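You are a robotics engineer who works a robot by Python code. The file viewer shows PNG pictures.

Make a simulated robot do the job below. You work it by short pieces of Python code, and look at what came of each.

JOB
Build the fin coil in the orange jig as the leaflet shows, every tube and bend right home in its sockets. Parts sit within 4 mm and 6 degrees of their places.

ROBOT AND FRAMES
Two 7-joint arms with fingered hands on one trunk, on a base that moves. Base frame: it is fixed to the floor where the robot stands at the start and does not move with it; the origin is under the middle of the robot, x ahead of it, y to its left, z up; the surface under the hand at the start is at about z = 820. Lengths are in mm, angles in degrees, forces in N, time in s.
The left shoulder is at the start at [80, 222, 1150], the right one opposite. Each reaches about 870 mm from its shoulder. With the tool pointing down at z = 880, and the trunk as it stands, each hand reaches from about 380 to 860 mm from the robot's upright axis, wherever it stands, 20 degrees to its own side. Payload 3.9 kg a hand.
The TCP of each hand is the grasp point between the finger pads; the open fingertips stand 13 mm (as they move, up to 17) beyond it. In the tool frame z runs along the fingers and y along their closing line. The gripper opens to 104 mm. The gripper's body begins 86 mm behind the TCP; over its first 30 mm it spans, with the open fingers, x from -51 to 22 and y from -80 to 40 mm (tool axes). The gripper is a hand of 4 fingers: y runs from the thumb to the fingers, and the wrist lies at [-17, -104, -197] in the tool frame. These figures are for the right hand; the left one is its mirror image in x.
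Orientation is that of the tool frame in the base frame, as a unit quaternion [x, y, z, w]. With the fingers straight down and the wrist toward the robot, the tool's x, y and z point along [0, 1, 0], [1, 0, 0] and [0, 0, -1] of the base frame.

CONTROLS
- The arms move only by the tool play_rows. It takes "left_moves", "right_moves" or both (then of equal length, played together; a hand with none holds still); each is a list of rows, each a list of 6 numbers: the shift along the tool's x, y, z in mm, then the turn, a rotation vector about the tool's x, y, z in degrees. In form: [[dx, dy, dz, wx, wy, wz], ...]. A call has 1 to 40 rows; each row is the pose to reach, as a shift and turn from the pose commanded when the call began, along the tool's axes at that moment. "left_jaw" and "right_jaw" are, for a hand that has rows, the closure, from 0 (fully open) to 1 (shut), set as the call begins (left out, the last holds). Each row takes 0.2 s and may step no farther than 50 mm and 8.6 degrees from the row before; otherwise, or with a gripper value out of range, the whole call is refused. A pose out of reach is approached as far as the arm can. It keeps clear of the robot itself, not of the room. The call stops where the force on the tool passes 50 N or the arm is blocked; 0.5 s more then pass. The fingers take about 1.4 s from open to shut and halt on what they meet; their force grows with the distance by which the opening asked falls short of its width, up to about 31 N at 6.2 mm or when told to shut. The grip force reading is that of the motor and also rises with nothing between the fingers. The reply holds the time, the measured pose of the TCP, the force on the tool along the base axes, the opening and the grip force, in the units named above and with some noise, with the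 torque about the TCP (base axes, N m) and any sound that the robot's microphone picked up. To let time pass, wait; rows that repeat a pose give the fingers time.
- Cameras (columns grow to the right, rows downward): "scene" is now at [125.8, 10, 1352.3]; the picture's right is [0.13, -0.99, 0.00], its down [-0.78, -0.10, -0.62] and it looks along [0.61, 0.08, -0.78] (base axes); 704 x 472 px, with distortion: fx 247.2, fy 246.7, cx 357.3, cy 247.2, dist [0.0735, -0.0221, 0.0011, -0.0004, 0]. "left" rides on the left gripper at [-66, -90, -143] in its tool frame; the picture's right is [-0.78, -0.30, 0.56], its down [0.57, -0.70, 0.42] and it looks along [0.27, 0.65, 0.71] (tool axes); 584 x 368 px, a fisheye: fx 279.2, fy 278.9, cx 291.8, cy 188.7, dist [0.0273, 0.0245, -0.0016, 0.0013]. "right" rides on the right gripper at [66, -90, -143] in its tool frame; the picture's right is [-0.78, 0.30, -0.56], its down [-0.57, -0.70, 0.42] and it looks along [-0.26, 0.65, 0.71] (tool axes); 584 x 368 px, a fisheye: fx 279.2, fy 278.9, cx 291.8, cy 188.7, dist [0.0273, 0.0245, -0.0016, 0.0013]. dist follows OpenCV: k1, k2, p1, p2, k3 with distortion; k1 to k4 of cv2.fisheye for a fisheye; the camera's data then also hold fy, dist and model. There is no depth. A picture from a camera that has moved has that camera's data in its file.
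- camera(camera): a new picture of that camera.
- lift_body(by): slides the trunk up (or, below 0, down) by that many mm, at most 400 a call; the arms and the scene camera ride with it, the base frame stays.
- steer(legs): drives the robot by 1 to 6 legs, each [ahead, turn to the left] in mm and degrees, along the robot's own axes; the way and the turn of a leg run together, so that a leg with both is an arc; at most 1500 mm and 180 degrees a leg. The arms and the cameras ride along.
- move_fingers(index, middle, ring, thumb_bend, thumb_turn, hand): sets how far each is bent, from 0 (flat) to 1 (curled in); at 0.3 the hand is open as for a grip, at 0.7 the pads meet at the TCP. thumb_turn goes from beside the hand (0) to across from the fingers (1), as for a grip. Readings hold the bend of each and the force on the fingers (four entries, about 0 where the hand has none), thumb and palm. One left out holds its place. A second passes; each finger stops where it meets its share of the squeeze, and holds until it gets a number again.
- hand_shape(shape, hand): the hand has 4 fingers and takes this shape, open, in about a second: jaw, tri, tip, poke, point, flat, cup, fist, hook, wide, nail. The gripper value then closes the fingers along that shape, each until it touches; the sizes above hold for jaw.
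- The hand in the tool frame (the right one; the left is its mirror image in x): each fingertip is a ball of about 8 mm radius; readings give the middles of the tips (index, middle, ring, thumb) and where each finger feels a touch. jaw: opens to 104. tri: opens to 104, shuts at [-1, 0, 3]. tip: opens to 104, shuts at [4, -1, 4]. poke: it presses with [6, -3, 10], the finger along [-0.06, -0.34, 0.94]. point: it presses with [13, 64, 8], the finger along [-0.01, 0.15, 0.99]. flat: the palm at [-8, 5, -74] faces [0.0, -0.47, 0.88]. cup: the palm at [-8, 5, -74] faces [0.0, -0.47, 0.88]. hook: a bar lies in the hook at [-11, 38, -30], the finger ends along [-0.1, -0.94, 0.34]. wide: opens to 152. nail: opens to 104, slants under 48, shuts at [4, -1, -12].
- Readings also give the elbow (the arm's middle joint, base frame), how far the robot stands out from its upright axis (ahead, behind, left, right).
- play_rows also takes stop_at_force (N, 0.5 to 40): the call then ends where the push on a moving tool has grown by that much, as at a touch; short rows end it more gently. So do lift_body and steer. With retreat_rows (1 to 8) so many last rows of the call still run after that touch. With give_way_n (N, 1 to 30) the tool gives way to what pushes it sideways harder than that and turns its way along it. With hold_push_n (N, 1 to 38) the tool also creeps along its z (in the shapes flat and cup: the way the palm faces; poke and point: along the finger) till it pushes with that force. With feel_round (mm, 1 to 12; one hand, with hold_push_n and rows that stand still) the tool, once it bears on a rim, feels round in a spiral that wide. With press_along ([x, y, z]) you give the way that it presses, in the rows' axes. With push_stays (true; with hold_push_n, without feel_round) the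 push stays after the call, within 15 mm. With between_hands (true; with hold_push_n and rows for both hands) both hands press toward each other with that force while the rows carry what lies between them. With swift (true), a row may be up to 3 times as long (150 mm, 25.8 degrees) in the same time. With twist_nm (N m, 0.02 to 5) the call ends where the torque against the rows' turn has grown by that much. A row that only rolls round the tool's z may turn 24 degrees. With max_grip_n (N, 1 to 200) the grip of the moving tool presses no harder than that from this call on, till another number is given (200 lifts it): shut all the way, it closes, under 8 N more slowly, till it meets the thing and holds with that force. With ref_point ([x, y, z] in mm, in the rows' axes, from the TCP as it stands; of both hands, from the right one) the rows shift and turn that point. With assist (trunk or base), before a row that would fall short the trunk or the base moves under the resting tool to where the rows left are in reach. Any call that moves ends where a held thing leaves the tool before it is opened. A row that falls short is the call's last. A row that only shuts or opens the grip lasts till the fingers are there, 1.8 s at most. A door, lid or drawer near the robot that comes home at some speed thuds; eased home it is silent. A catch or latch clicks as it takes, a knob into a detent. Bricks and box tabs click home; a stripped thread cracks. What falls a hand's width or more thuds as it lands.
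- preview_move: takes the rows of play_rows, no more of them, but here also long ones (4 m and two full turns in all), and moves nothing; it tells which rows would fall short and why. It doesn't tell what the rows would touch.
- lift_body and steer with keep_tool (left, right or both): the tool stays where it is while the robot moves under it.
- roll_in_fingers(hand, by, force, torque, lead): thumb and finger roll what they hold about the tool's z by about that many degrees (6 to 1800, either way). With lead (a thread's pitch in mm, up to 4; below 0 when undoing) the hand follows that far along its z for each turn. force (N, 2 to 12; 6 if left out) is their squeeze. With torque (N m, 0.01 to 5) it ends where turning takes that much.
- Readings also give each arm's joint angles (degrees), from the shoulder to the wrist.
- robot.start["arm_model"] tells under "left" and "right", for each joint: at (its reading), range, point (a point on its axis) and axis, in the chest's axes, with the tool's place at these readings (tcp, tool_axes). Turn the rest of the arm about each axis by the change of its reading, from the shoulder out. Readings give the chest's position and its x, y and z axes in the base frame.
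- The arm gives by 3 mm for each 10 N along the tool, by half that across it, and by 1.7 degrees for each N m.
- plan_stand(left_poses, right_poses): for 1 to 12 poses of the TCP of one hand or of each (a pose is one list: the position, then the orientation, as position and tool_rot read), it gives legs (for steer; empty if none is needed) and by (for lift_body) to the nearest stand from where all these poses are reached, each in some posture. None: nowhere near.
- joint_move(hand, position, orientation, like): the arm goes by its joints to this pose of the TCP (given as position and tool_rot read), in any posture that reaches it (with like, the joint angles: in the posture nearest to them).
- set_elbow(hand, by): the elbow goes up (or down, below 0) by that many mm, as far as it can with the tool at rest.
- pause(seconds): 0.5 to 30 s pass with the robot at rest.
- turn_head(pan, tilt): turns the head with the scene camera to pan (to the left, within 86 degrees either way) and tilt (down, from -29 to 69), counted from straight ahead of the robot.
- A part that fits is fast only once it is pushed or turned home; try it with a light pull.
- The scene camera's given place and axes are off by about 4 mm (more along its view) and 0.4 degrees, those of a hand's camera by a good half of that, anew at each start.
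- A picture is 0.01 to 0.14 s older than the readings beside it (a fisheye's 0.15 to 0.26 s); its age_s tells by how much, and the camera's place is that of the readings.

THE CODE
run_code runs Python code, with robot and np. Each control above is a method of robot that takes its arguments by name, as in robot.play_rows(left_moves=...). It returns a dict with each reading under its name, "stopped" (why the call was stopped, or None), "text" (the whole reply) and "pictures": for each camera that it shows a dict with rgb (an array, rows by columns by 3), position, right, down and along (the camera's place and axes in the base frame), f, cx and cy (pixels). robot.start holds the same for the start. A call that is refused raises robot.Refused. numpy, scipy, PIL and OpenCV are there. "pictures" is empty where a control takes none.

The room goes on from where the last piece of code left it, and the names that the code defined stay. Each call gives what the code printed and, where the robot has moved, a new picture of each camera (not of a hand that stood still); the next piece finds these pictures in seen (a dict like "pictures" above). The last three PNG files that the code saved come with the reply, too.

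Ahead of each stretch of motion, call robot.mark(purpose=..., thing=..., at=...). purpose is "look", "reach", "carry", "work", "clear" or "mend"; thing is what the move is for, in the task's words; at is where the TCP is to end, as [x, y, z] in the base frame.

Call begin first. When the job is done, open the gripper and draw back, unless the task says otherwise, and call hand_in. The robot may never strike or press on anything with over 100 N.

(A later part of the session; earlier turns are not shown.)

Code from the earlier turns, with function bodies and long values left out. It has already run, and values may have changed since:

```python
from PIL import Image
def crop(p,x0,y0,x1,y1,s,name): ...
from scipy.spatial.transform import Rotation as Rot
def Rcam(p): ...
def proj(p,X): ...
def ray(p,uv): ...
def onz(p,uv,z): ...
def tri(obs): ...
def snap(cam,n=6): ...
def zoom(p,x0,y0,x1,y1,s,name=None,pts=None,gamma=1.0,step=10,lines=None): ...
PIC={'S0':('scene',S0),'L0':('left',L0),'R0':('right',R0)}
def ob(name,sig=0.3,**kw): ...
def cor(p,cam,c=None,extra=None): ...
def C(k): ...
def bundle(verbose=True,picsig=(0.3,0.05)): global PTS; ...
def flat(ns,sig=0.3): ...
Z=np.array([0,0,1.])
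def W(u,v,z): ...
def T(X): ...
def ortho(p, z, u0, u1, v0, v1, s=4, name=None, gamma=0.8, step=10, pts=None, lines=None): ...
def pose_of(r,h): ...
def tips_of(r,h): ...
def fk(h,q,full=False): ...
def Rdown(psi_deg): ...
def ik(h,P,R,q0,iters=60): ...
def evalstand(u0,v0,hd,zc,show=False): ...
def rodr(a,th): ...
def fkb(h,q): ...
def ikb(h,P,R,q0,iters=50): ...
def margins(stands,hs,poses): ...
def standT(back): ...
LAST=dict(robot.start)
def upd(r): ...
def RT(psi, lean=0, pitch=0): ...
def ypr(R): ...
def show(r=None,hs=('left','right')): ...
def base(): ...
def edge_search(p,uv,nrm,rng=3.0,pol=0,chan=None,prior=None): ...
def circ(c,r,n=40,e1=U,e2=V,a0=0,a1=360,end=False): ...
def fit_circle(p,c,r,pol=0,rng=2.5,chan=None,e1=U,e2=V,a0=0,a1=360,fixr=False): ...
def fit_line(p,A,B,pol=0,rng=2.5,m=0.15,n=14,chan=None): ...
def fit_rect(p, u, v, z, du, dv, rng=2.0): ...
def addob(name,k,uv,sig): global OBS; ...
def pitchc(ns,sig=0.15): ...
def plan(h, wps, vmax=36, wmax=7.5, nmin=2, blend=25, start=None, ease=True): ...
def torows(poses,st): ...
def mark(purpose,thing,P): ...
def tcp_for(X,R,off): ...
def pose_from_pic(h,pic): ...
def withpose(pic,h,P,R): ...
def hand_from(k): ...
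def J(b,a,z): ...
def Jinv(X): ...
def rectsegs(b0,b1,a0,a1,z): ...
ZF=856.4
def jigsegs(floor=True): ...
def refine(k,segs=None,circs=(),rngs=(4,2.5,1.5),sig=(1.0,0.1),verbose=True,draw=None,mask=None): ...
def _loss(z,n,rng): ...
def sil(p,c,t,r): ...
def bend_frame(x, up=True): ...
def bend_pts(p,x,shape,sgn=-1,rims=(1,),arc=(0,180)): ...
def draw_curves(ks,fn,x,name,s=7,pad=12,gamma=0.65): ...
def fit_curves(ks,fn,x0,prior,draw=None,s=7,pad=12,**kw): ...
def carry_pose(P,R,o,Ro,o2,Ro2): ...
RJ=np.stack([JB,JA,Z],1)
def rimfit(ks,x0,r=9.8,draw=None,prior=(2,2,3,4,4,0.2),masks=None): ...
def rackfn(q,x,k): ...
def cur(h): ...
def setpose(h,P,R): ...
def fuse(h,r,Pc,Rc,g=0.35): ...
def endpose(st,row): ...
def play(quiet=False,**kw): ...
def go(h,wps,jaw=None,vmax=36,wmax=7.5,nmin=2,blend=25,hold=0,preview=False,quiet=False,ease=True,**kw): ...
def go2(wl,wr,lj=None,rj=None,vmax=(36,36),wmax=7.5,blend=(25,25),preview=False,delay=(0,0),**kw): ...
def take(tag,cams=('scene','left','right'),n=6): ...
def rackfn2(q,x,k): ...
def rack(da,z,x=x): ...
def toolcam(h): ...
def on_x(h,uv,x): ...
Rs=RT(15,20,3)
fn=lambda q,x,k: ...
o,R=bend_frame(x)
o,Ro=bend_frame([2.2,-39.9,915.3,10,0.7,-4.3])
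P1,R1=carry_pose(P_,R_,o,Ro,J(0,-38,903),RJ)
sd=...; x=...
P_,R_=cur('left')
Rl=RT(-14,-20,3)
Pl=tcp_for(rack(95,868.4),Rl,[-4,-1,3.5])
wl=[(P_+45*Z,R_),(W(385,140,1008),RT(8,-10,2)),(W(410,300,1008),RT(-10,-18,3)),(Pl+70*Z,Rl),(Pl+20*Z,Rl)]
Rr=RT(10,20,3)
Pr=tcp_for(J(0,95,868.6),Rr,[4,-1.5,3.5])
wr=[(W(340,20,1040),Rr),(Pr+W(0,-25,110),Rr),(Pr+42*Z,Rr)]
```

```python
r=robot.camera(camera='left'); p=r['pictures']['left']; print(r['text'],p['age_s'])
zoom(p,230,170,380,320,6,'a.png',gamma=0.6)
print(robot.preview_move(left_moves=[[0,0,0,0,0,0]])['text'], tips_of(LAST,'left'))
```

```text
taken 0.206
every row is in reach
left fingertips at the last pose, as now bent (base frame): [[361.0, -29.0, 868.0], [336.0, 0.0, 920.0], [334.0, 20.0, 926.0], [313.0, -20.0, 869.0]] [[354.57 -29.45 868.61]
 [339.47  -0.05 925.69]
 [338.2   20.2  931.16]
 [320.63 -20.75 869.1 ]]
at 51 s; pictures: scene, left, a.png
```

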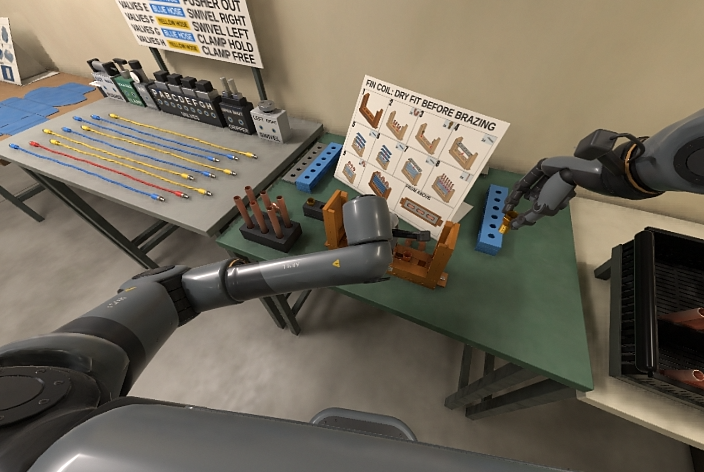

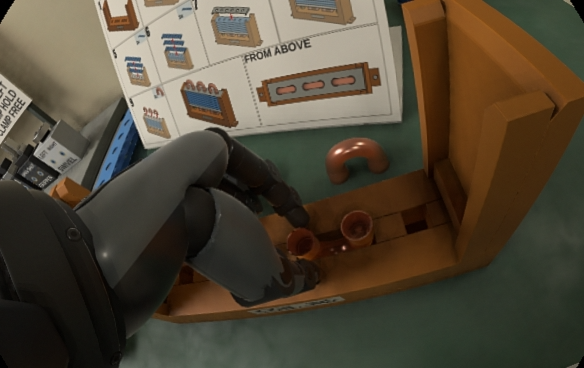

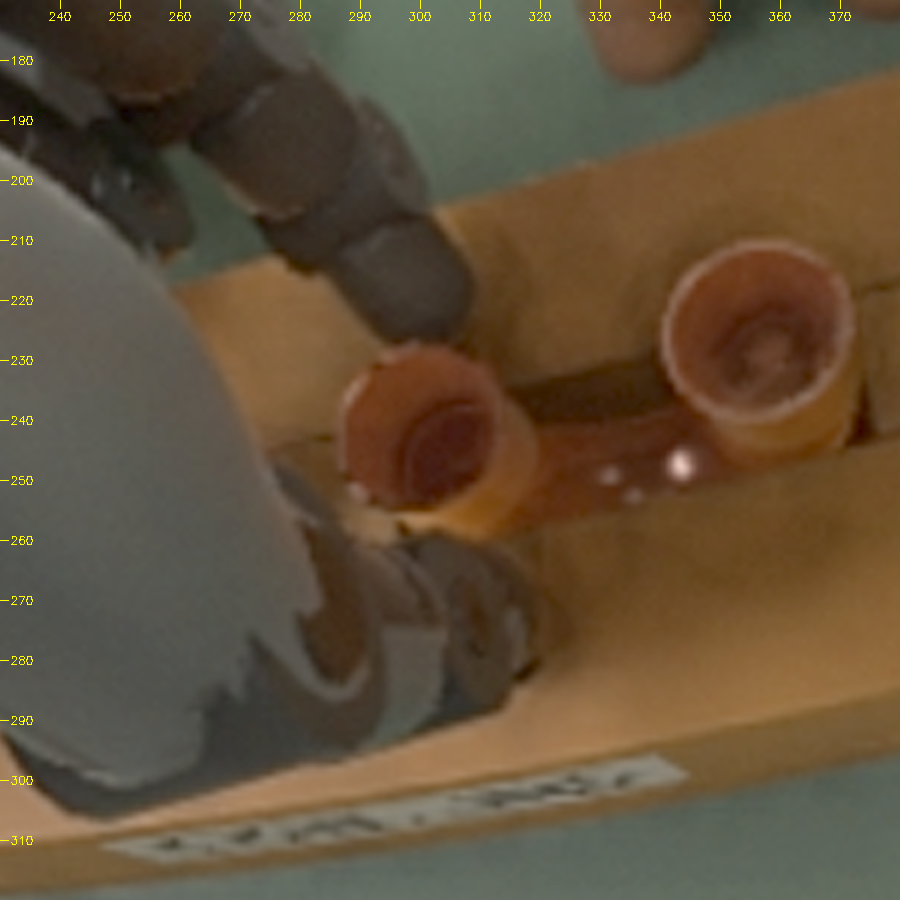

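```python
wr=[(W(340,20,1040),Rr),(Pr+W(0,-28,110),Rr),(Pr+W(0,-5,42),Rr)]
mark('carry','first brass stub',Pr)
go2(wl,wr,lj=0.65,delay=(0,5))
take(14); refine('R14',draw='b.png'); refine('S14'); refine('L14',sig=(2,0.2))
P_,R_=hand_from('R14'); print(T(P_),ypr(R_))
zoom(PIC['R14'][1],200,170,350,320,7,'a.png',gamma=0.6)
zoom(PIC['S14'][1],325,195,405,265,12,'c.png',gamma=0.6)
```

```text
rows 15 17
t 54.9 stopped None
left T [415.  345.5 890.6] ypr [-13.5 -20.1   3.3] F(T) [-0.2  0.   0.6] M [ 0.03  0.01 -0.03] w 34.5 grip 0.0 tip
   tips [[-8.6, 25.6, 3.6], [11.3, -3.3, -46.0], [29.7, -7.4, -53.9], [0.4, -26.1, 2.5]] ff [0.0, 0.1, 0.0, 0.1, 0.1, 0.0] bend [0.56, 0.93, 0.95, 0.57, 1.0]
   q [39.6, 45.3, -21.6, 83.8, 76.5, -74.0, 0.0] elbow [  -0.  410. 1015.]
right T [336.8 173.  913.9] ypr [10. 20.  3.] F(T) [ 0.3 -0.   0.5] M [-0.02  0.02  0.01] w 17.4 grip 6.4 tip
   tips [[8.3, 14.1, 4.0], [-11.5, -1.6, -56.8], [-30.7, -3.9, -63.8], [-0.2, -17.7, 2.6]] ff [6.3, 0.0, 0.0, 0.0, 6.2, 0.1] bend [0.65, 1.0, 1.0, 0.62, 1.0]
   q [60.8, 37.6, -54.2, 103.7, -136.8, 76.2, -97.0] elbow [ 262. -271. 1063.]
    ['right_touch: [[5.5, 9.3, 3.8], -, -, [2.0, -12.2, 2.7]]', "left joints allow a turn about the tool's z of: [50.0, -140.0]", "right joints allow a turn about the tool's z of: [300.0, -50.0]"]
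R14 ex [-0.27  0.56  0.62 -0.02  0.07  0.03] inl 153 / 192 med 0.22
S14 ex [ 0.14  0.13  0.38 -0.02  0.    0.  ] inl 153 / 171 med 0.14
L14 ex [ 0.16  0.62 -2.56  0.01 -0.18 -0.05] inl 63 / 123 med 0.45
[336.95 172.05 912.23] [ 9.98 19.97  3.03]
at 55 s; pictures: scene, right, left, b.png, a.png, c.png
```

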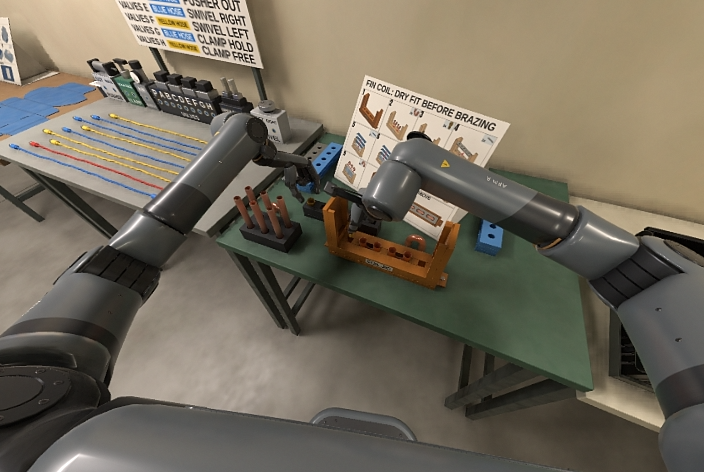

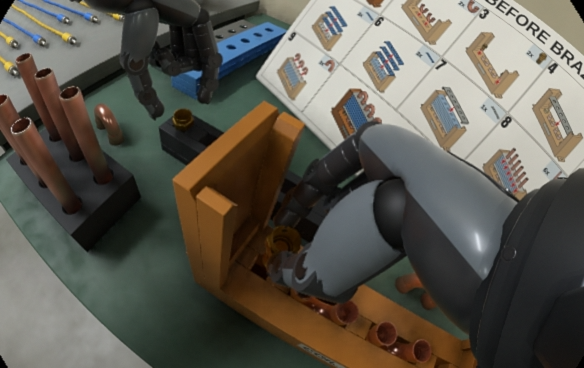

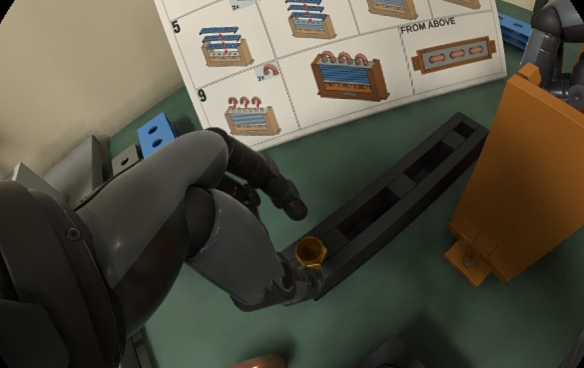

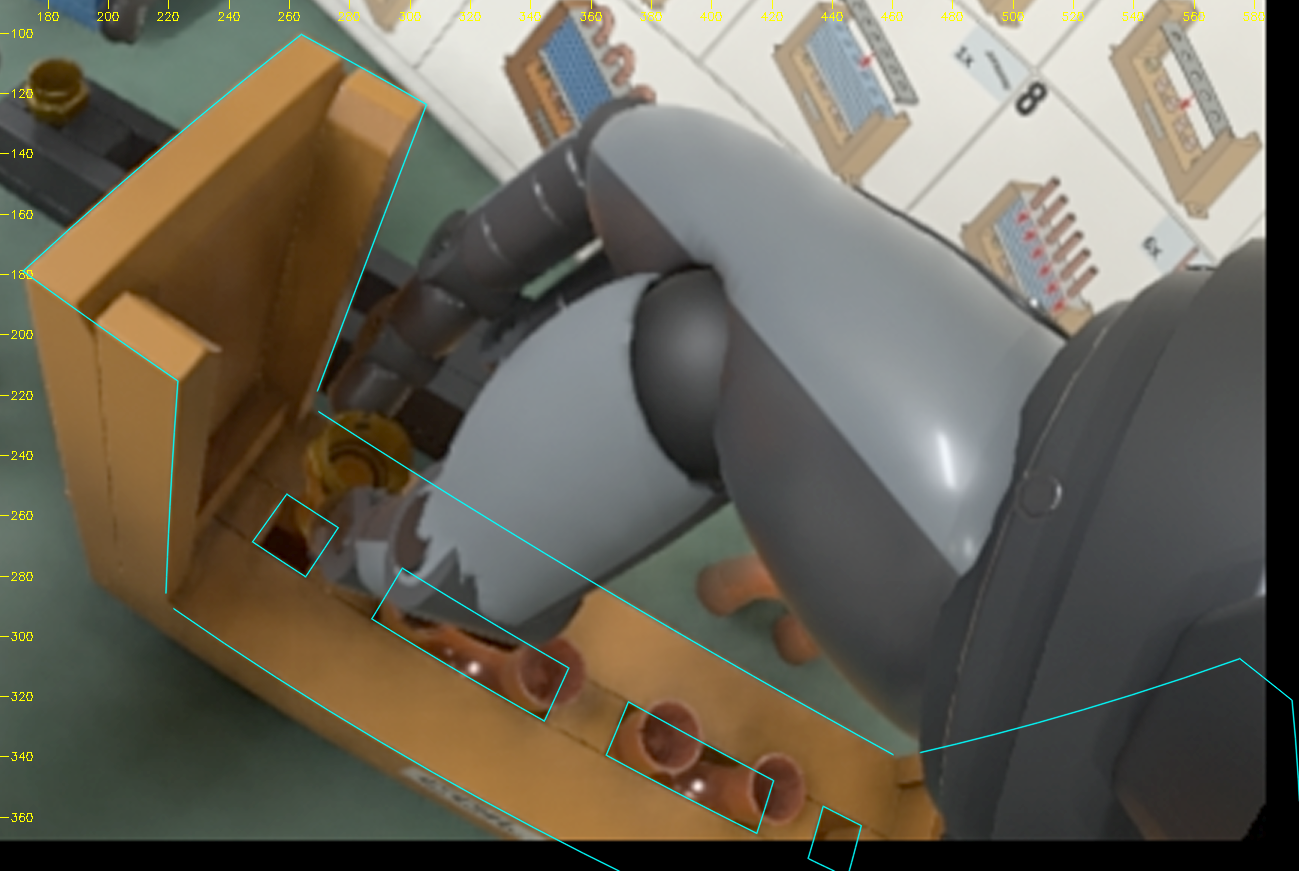

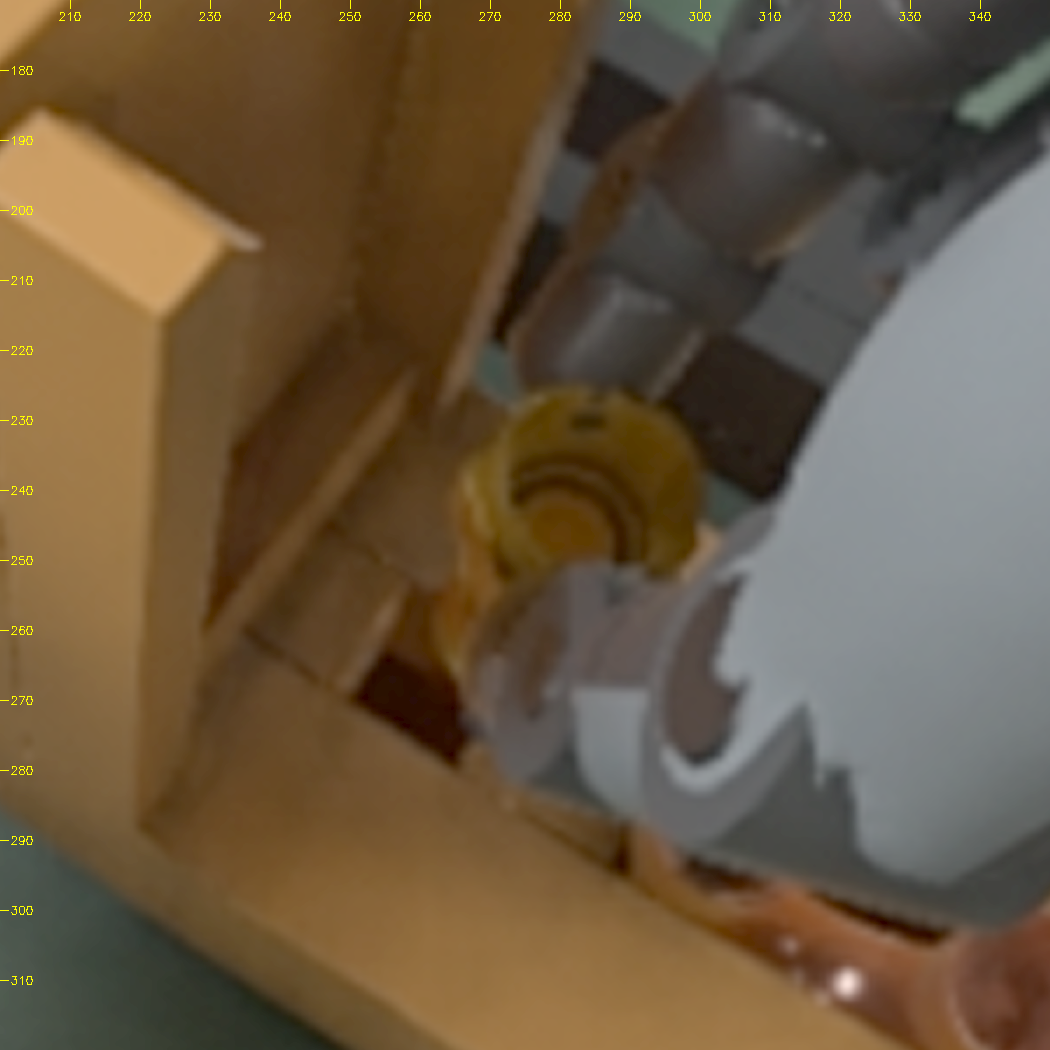

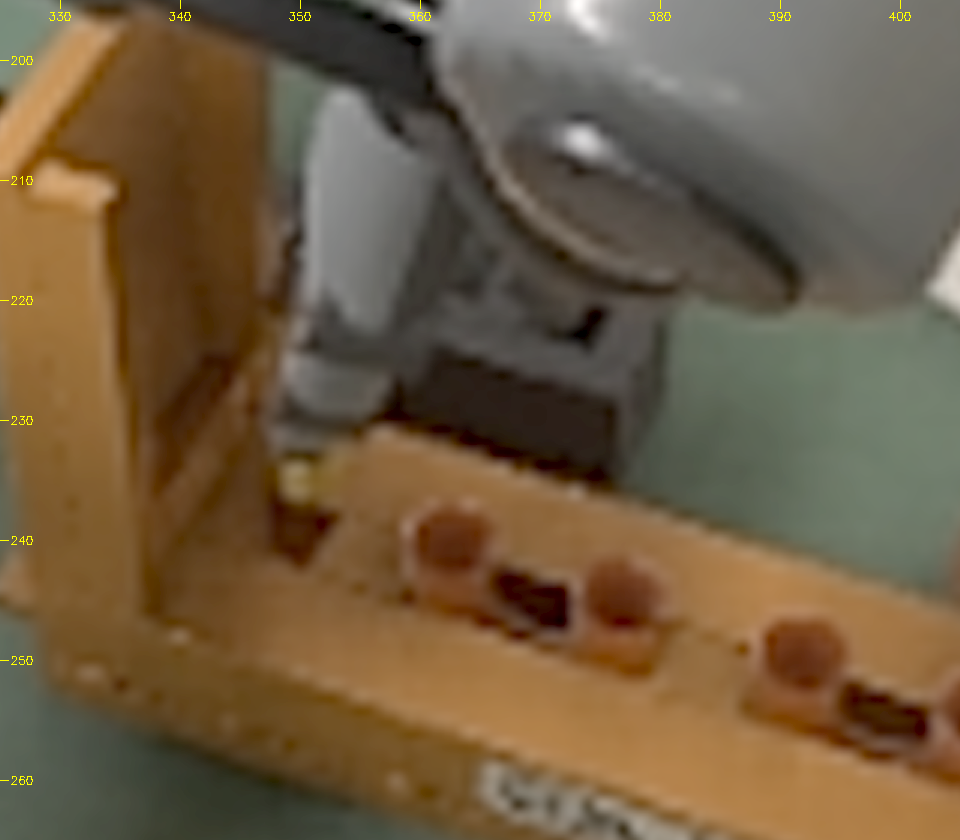

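```python
def hand_at(k): return hand_from(k)
Pw,Rw=hand_from('R12')
c=proj(C('S12'),Pw)[0]
axis=[Pw+Rw@np.array([4,-1.5,3.5])+Rw@(Rs.T@(-Z))*d for d in(-4,12,37)]
zoom(PIC['S12'][1],c[0]-28,c[1]-18,c[0]+17,c[1]+27,22,'a.png',gamma=0.6,pts=proj(C('S12'),axis),step=5)
P_,R_=hand_from('R14')
axis=[P_+R_@np.array([4,-1.5,3.5])+R_@(Rs.T@(-Z))*d for d in(-4,12,37)]; print(Jinv(np.array(axis)))
zoom(PIC['R14'][1],245,215,310,285,14,'b.png',gamma=0.6,pts=proj(C('R14'),axis),step=5,lines=[proj(C('R14'),circ(axis[0],9.9,30,end=True)),proj(C('R14'),circ(axis[2],7.5,30,end=True))])
zoom(PIC['S14'][1],335,220,365,250,25,'c.png',gamma=0.6,pts=proj(C('S14'),axis),step=5)
```

```text
[[ -0.    90.41 914.38]
 [ -0.01  90.4  898.38]
 [ -0.02  90.38 873.38]]
at 55 s; pictures: a.png, b.png, c.png
```

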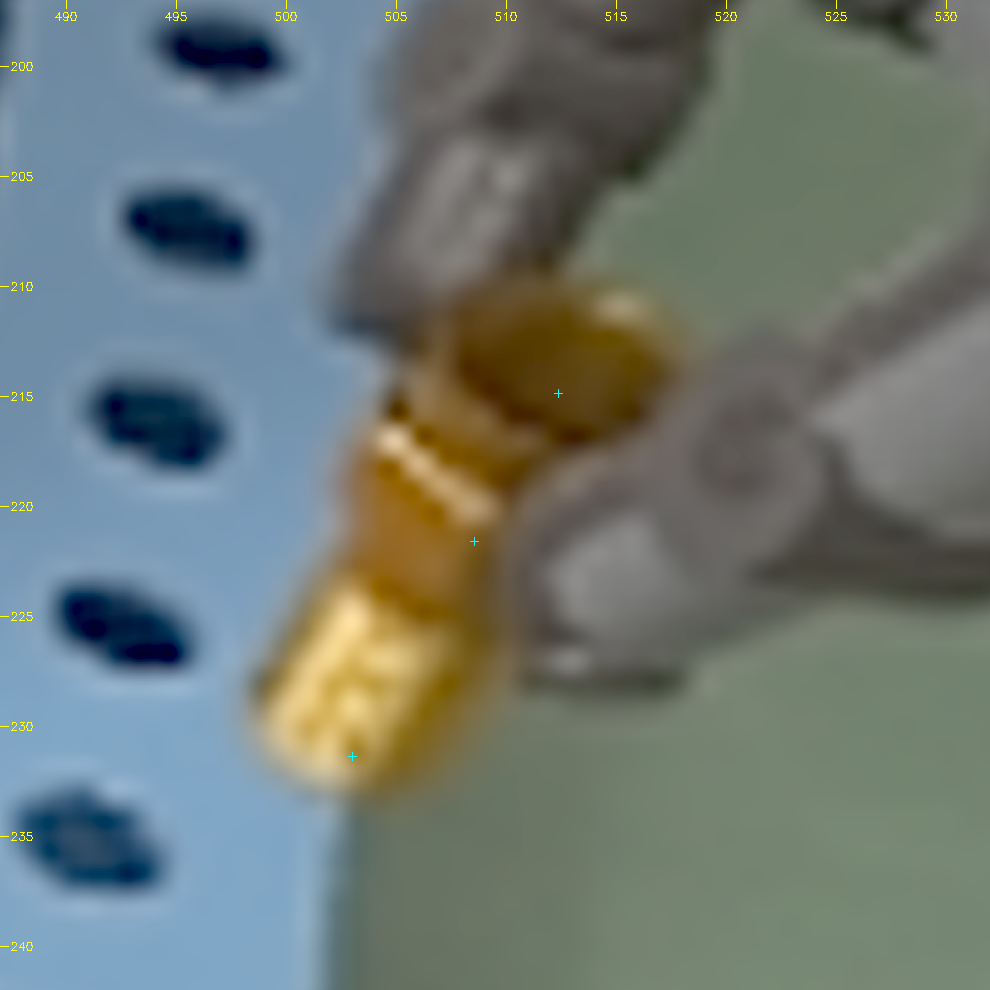

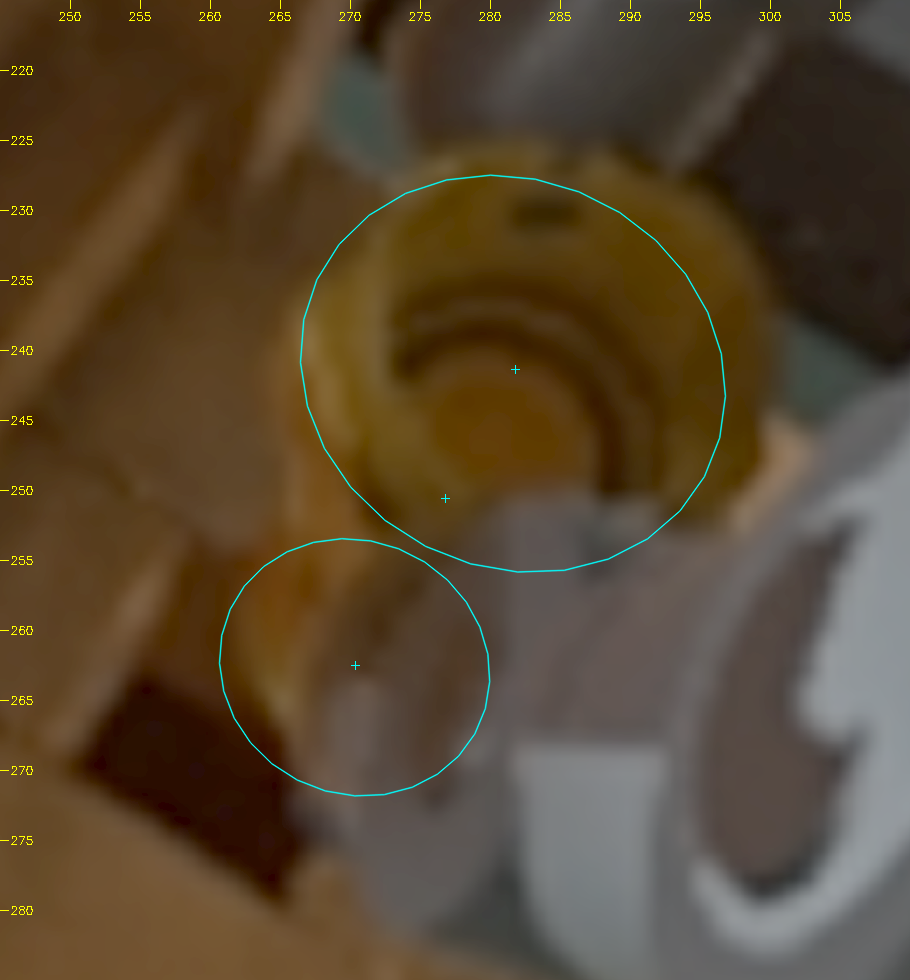

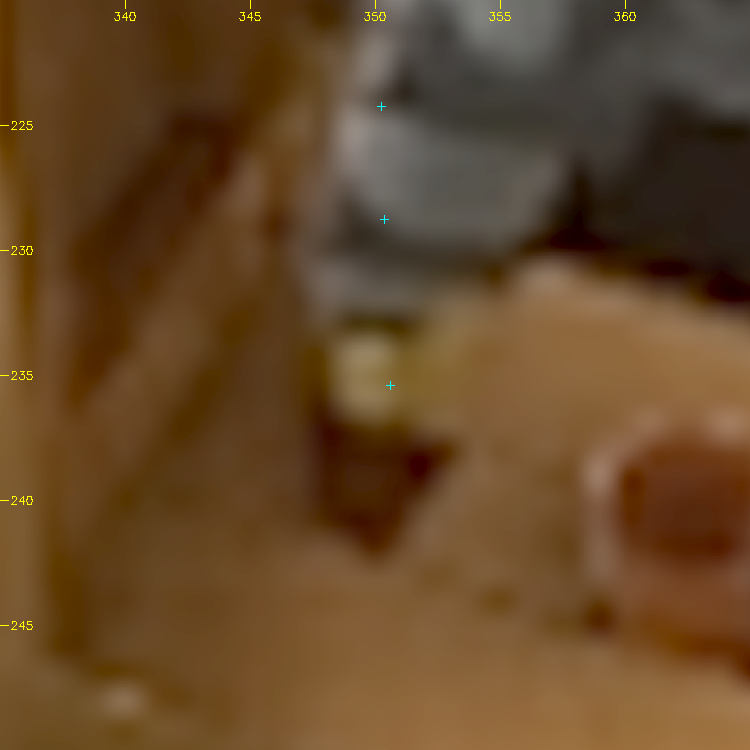

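```python
def moved_cam(k,pose_then,pose_now):
    q=dict(C(k)); dR=pose_now[1]@pose_then[1].T
    q['position']=pose_now[0]+dR@(q['position']-pose_then[0]); q['right'],q['down'],q['along']=Rcam(q)@dR.T; return q
VC={}
_C=C
def C(k): return VC[k] if k in VC else _C(k)
VC['S12m']=moved_cam('S12',(Pw,Rw),(P_,R_))
def axis_of(x):
    top=J(*x[:3]); R=RJ@Rot.from_rotvec(np.radians([x[3],x[4],0])).as_matrix(); return top,R
def cyl_sil(q,top,R,d0,d1,r,n=8):
    c=top-np.linspace(d0,d1,n)[:,None]*R[:,2]; return list(sil(q,c,np.tile(R[:,2],(n,1)),r))
def far_arc(q,c,R,r,half=80,sign=1,n=15,off=0):
    v=c-q['position']; a=np.degrees(np.arctan2(sign*v@R[:,1],sign*v@R[:,0]))+off; return circ(c,r,n,R[:,0],R[:,1],a-half,a+half,True)
def stubfn(q,x,k):
    top,R=axis_of(x); L,rs=x[5],x[6]; bot=top-L*R[:,2]
    if k[0] in 'RL': return [far_arc(q,top,R,10,100),far_arc(q,bot,R,rs,25,-1,6,-55 if k[0]=='R' else 55)]
    if k=='S12m': return [far_arc(q,top,R,10,80),far_arc(q,bot,R,rs,80,-1)]+cyl_sil(q,top,R,24,L-1,rs)
    return [far_arc(q,bot,R,rs,80,-1)]+cyl_sil(q,top,R,L-6,L-1,rs,4)
x,sd=fit_curves(['R14','S12m','S14'],stubfn,[1,88.5,916,0,0,37,7.9],[2,2,2,5,5,3,0.3],draw='a.png',rngs=(2.5,2,1.3),pad=10); print(x,sd)
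top,R=axis_of(x); print('top',Jinv(top),'bottom',Jinv(top-x[5]*R[:,2]))
```

```text
[  1.9   88.94 916.47   0.74   2.64  39.26   7.78] [0.89 0.38 1.16 1.03 2.15 1.3  0.27]
top [  1.9   88.94 916.47] bottom [  0.09  89.45 877.26]
at 55 s; pictures: a.png
```

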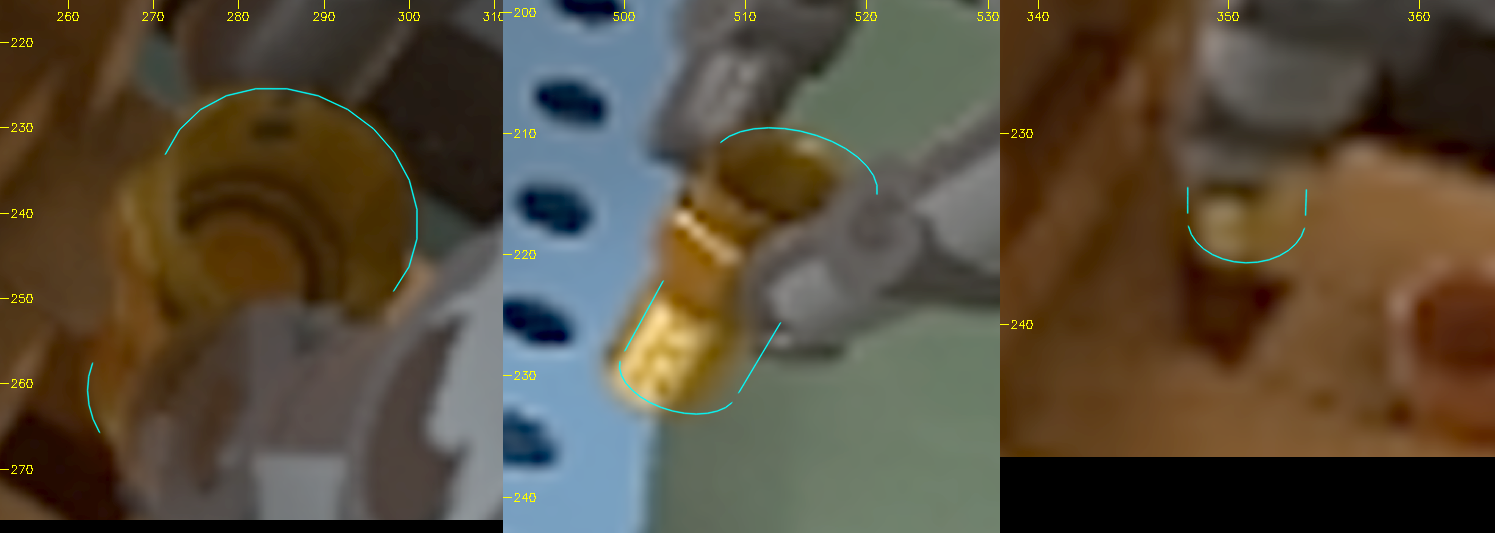

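```python
setpose('right',P_,R_)
top,R=axis_of([1.5,89.1,916.2,0.6,1.8]); bot=top-39*R[:,2]; print(Jinv(bot))
P1,R1=carry_pose(P_,R_,bot,R,J(0,95,863),RJ); print(T(P1),ypr(R1))
go('right',[(P1,R1)],vmax=8,quiet=True)
go('right',[(P1-29*Z,R1)],vmax=4,stop_at_force=3)
```

```text
[  0.28  89.51 877.22]
[335.6  177.91 898.09] [10.57 19.05  1.27]
t 57.2 stopped stopped in row 4 (right hand): the force on the tool changed by as much as was asked; the commanded pose now lies on the row's line, as far along as the tool got
right T [336.1 178.4 895.6] ypr [10.9 19.3  1.2] F(T) [0.1 1.4 0.5] M [0.02 0.01 0.  ] w 17.3 grip 8.6 tip
   tips [[8.3, 14.1, 4.0], [-11.5, -1.6, -56.8], [-30.7, -3.9, -63.8], [1.3, -18.0, 2.9]] ff [8.1, 0.0, 0.0, 0.0, 8.1, 0.0] bend [0.65, 1.0, 1.0, 0.62, 1.0]
   q [59.7, 35.8, -55.7, 103.2, -141.1, 75.7, -96.3] elbow [ 258. -263. 1055.]
    ['right_touch: [[6.2, 9.2, 4.5], -, -, [3.3, -11.7, 2.8]]', "right joints allow a turn about the tool's z of: [320.0, -50.0]", "stopped in row 4 (right hand): the force on the tool changed by as much as was asked; the commanded pose now lies on the row's line, as far along as the tool got"]
at 57 s; pictures: scene, right
```

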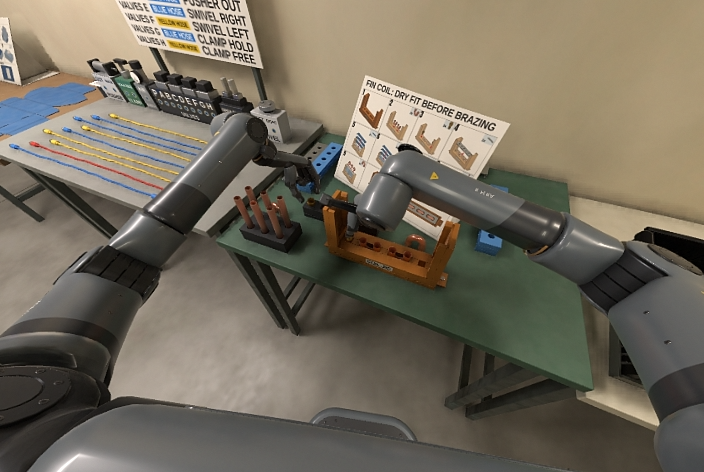

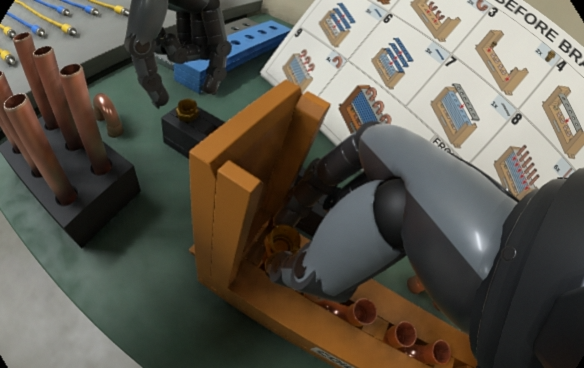

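```python
take(15,('scene','right')); refine('R15'); refine('S15'); P_,R_=hand_from('R15'); print(T(P_),ypr(R_))
hole=[proj(C('R15'),np.array([s[0] for s in rectsegs(-8.6,8.6,86.5,103.5,ZF)]+[J(-8.6,86.5,ZF)]))]
a=zoom(PIC['R15'][1],240,205,315,290,11,None,gamma=0.5,step=5); b=zoom(PIC['R15'][1],240,205,315,290,11,None,gamma=0.5,step=5,lines=hole)
Image.fromarray(np.hstack([a,b])).save('a.png')
zoom(PIC['S15'][1],335,220,365,250,25,'c.png',gamma=0.6,step=5,lines=[proj(C('S15'),np.array([s[0] for s in rectsegs(-8.6,8.6,86.5,103.5,ZF)]+[J(-8.6,86.5,ZF)]))])
```

```text
R15 ex [-1.57  0.63  1.14  0.03  0.07  0.13] inl 129 / 175 med 0.31
S15 ex [ 0.08 -0.    0.17 -0.02 -0.    0.01] inl 151 / 177 med 0.16
[336.05 179.21 893.94] [10.75 19.31  1.16]
at 57 s; pictures: a.png, c.png
```

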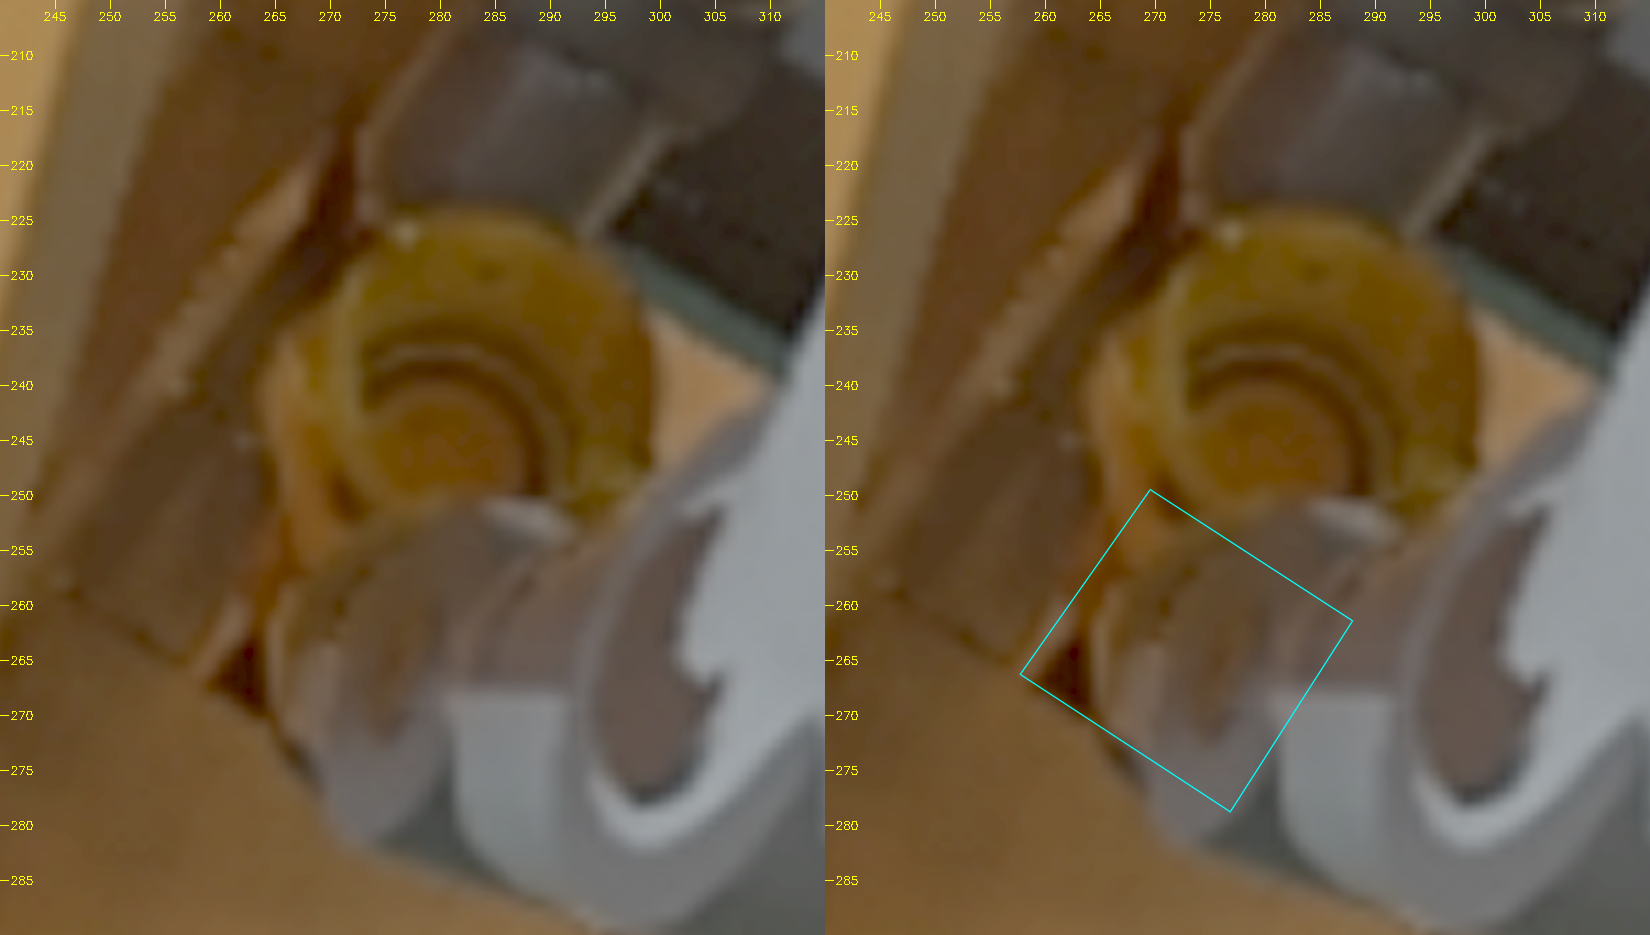

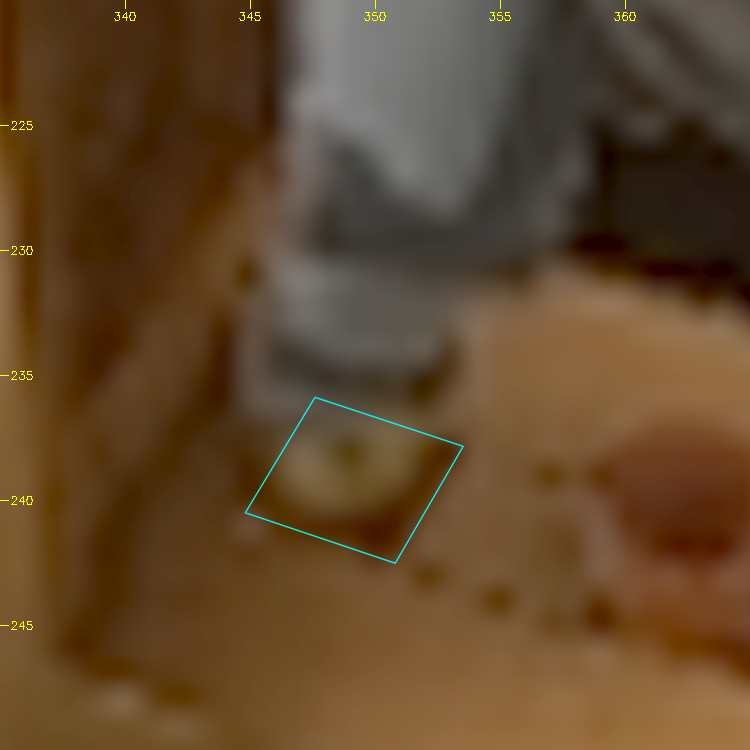

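```python
setpose('right',P_,R_)
P2=P_+W(-0.5,-1.5,0)
go('right',[(P2-0.5*Z,R_),(P2-24.5*Z,R_)],vmax=2.5,blend=0,stop_at_force=3)
```

```text
t 58.5 stopped stopped in row 4 (right hand): the force on the tool changed by as much as was asked; the commanded pose now lies on the row's line, as far along as the tool got
right T [334.3 176.8 894.2] ypr [10.9 19.3  1.2] F(T) [-0.3 -0.6  0.2] M [0.02 0.02 0.01] w 14.6 grip 9.7 tip
   tips [[8.3, 14.8, 5.3], [-11.5, -1.6, -56.8], [-30.7, -3.9, -63.8], [0.8, -17.9, 3.0]] ff [8.8, 0.0, 0.0, 0.1, 9.2, 0.1] bend [0.65, 1.0, 1.0, 0.63, 1.0]
   q [59.6, 36.1, -55.8, 103.5, -141.1, 75.6, -96.2] elbow [ 259. -267. 1056.]
    ['right_touch: [[6.3, 9.4, 3.7], -, -, [2.4, -12.2, 3.3]]', "right joints allow a turn about the tool's z of: [320.0, -50.0]", "stopped in row 4 (right hand): the force on the tool changed by as much as was asked; the commanded pose now lies on the row's line, as far along as the tool got"]
at 58 s; pictures: scene, right
```

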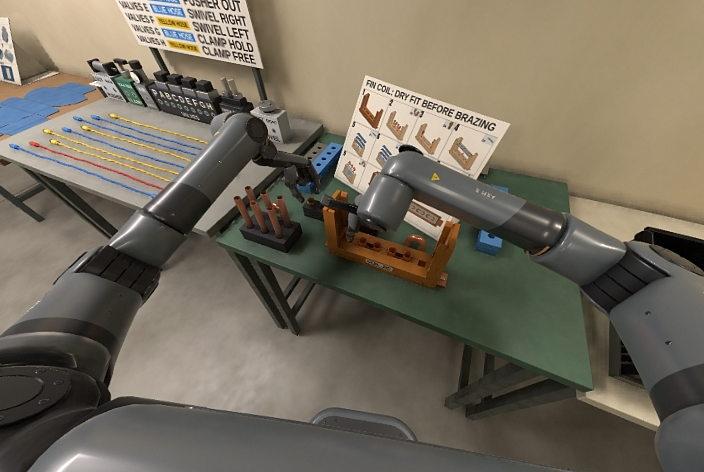

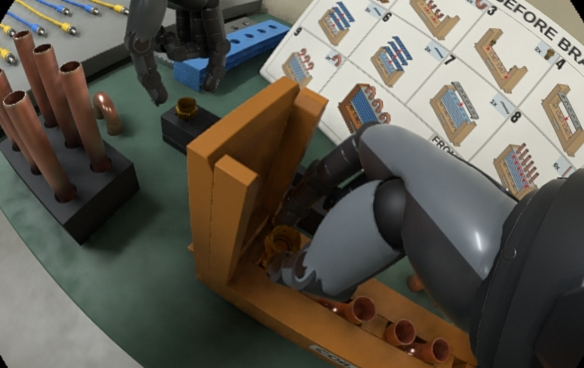

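```python
take(16,('scene','right'),n=12); refine('R16'); refine('S16'); P_,R_=hand_from('R16'); print(T(P_),ypr(R_))
def holeL(k,a0): return proj(C(k),np.array([s[0] for s in rectsegs(-8.5,8.5,a0-8.5,a0+8.5,ZF)]+[J(-8.5,a0-8.5,ZF)]))
def enh(c):
    c=c.astype(float); lo,hi=np.percentile(c,1),np.percentile(c,97); return np.clip((c-lo)/(hi-lo)*255,0,255).astype(np.uint8)
a=enh(zoom(PIC['R16'][1],245,215,305,285,13,None,gamma=0.7,step=5)); b=zoom(PIC['R16'][1],245,215,305,285,13,None,gamma=0.5,step=5,lines=[holeL('R16',95),proj(C('R16'),circ(J(0,95,858),7.8,30,end=True)),proj(C('R16'),circ(J(0,95,897),9.9,30,end=True))])
Image.fromarray(np.hstack([a,b])).save('a.png')
a=enh(zoom(PIC['S16'][1],340,228,360,248,36,None,gamma=0.7,step=5)); b=zoom(PIC['S16'][1],340,228,360,248,36,None,gamma=0.6,step=5,lines=[holeL('S16',95),proj(C('S16'),circ(J(0,95,858),7.8,30,end=True))])
Image.fromarray(np.hstack([a,b])).save('b.png')
```

```text
R16 ex [-0.31  0.08  1.56 -0.01  0.05  0.05] inl 139 / 182 med 0.24
S16 ex [ 0.1   0.04  0.52 -0.01 -0.    0.03] inl 156 / 181 med 0.14
[335.16 177.1  893.03] [10.81 19.25  1.2 ]
at 58 s; pictures: a.png, b.png
```

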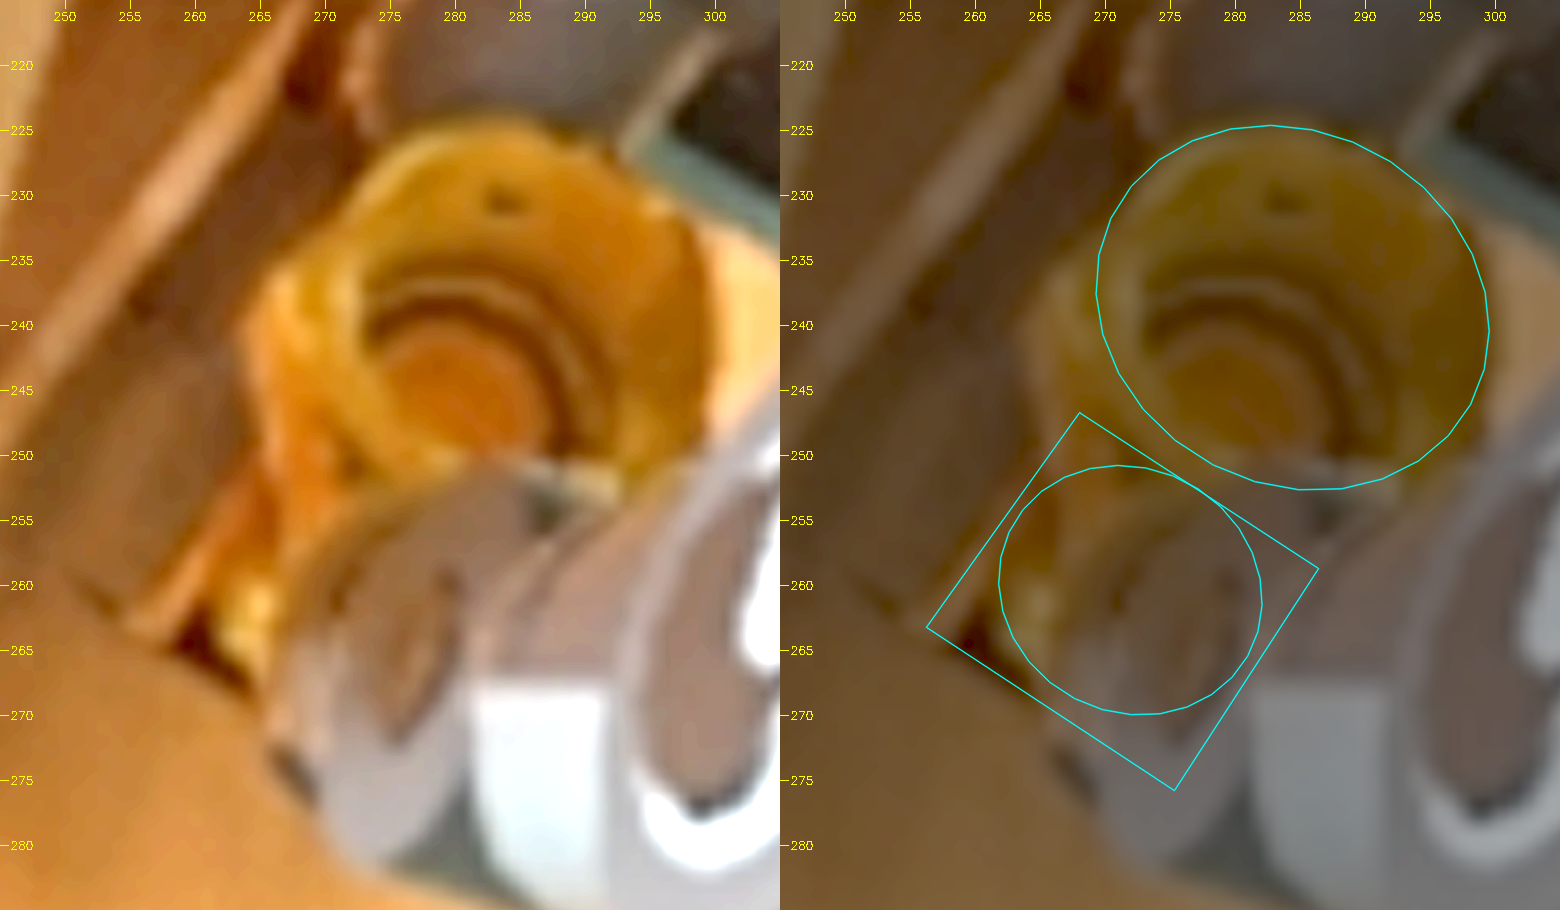

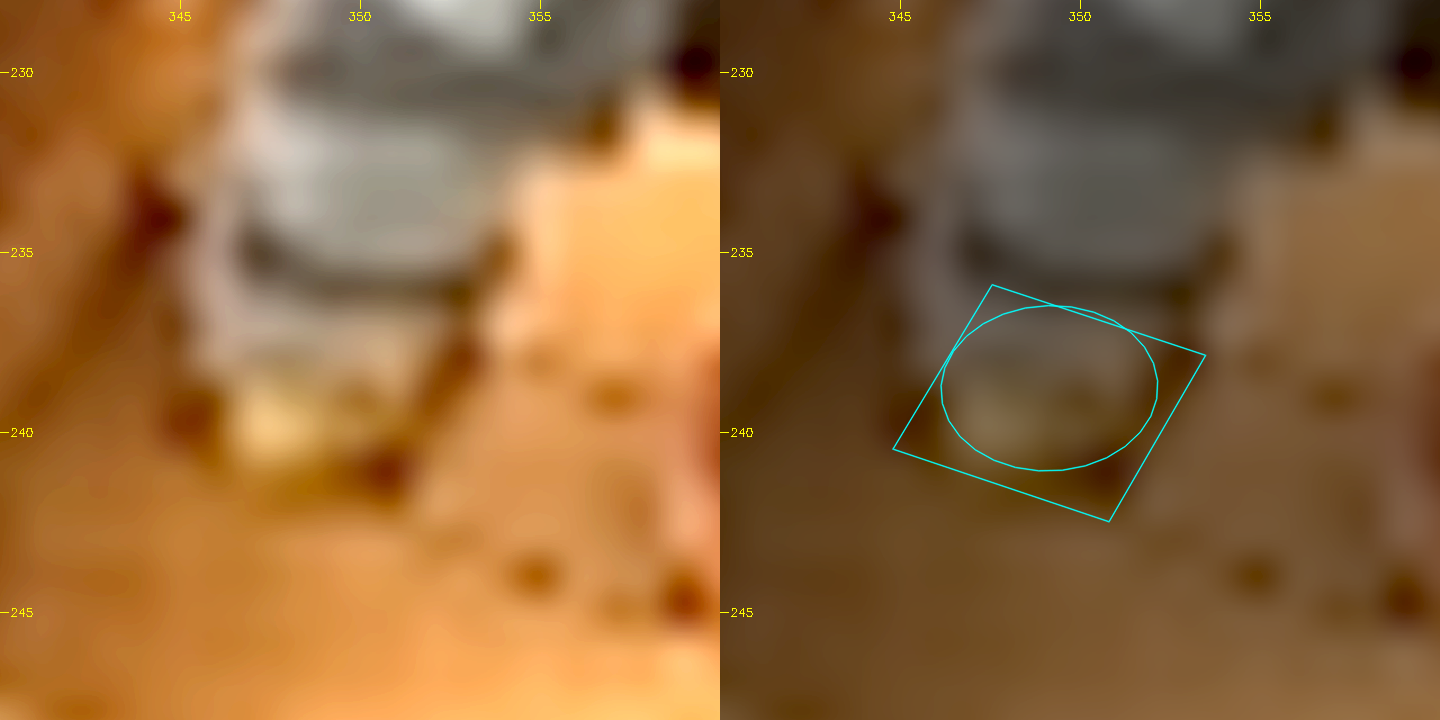

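```python
setpose('right',P_,R_)
dn=[float(x) for x in R_.T@(-Z)]
mark('work','first brass stub',P_-23*Z)
play(right_moves=[[0,0,0,0,0,0]]*2,right_jaw=1.0,max_grip_n=22,hold_push_n=6,feel_round=2,press_along=dn)
```

```text
t 77.7 stopped None
right T [336.7 176.4 871.2] ypr [10.8 19.2  1.3] F(T) [-1.7  1.1  2.6] M [-0.    0.05  0.01] w 15.7 grip 21.6 tip
   tips [[7.8, 11.6, 3.7], [-11.5, -1.6, -56.8], [-30.7, -3.9, -63.8], [0.8, -17.9, 3.0]] ff [18.7, 0.0, 0.0, 0.0, 22.1, 0.1] bend [0.67, 1.0, 1.0, 0.62, 1.0]
   q [59.2, 36.3, -58.8, 102.3, -142.3, 72.5, -94.7] elbow [ 257. -266. 1054.]
    ['left_mean force: [0.02, 0.02, 0.0]', 'right_mean force: [-0.62, 0.64, 2.93]', 'right_touch: [[6.7, 8.0, 4.5], -, -, [0.4, -13.4, 3.4]]', "right joints allow a turn about the tool's z of: [320.0, -50.0]", 'the right tool went since the first touch: [0.9, -0.4, 0.3]']
at 78 s; pictures: scene, right
```

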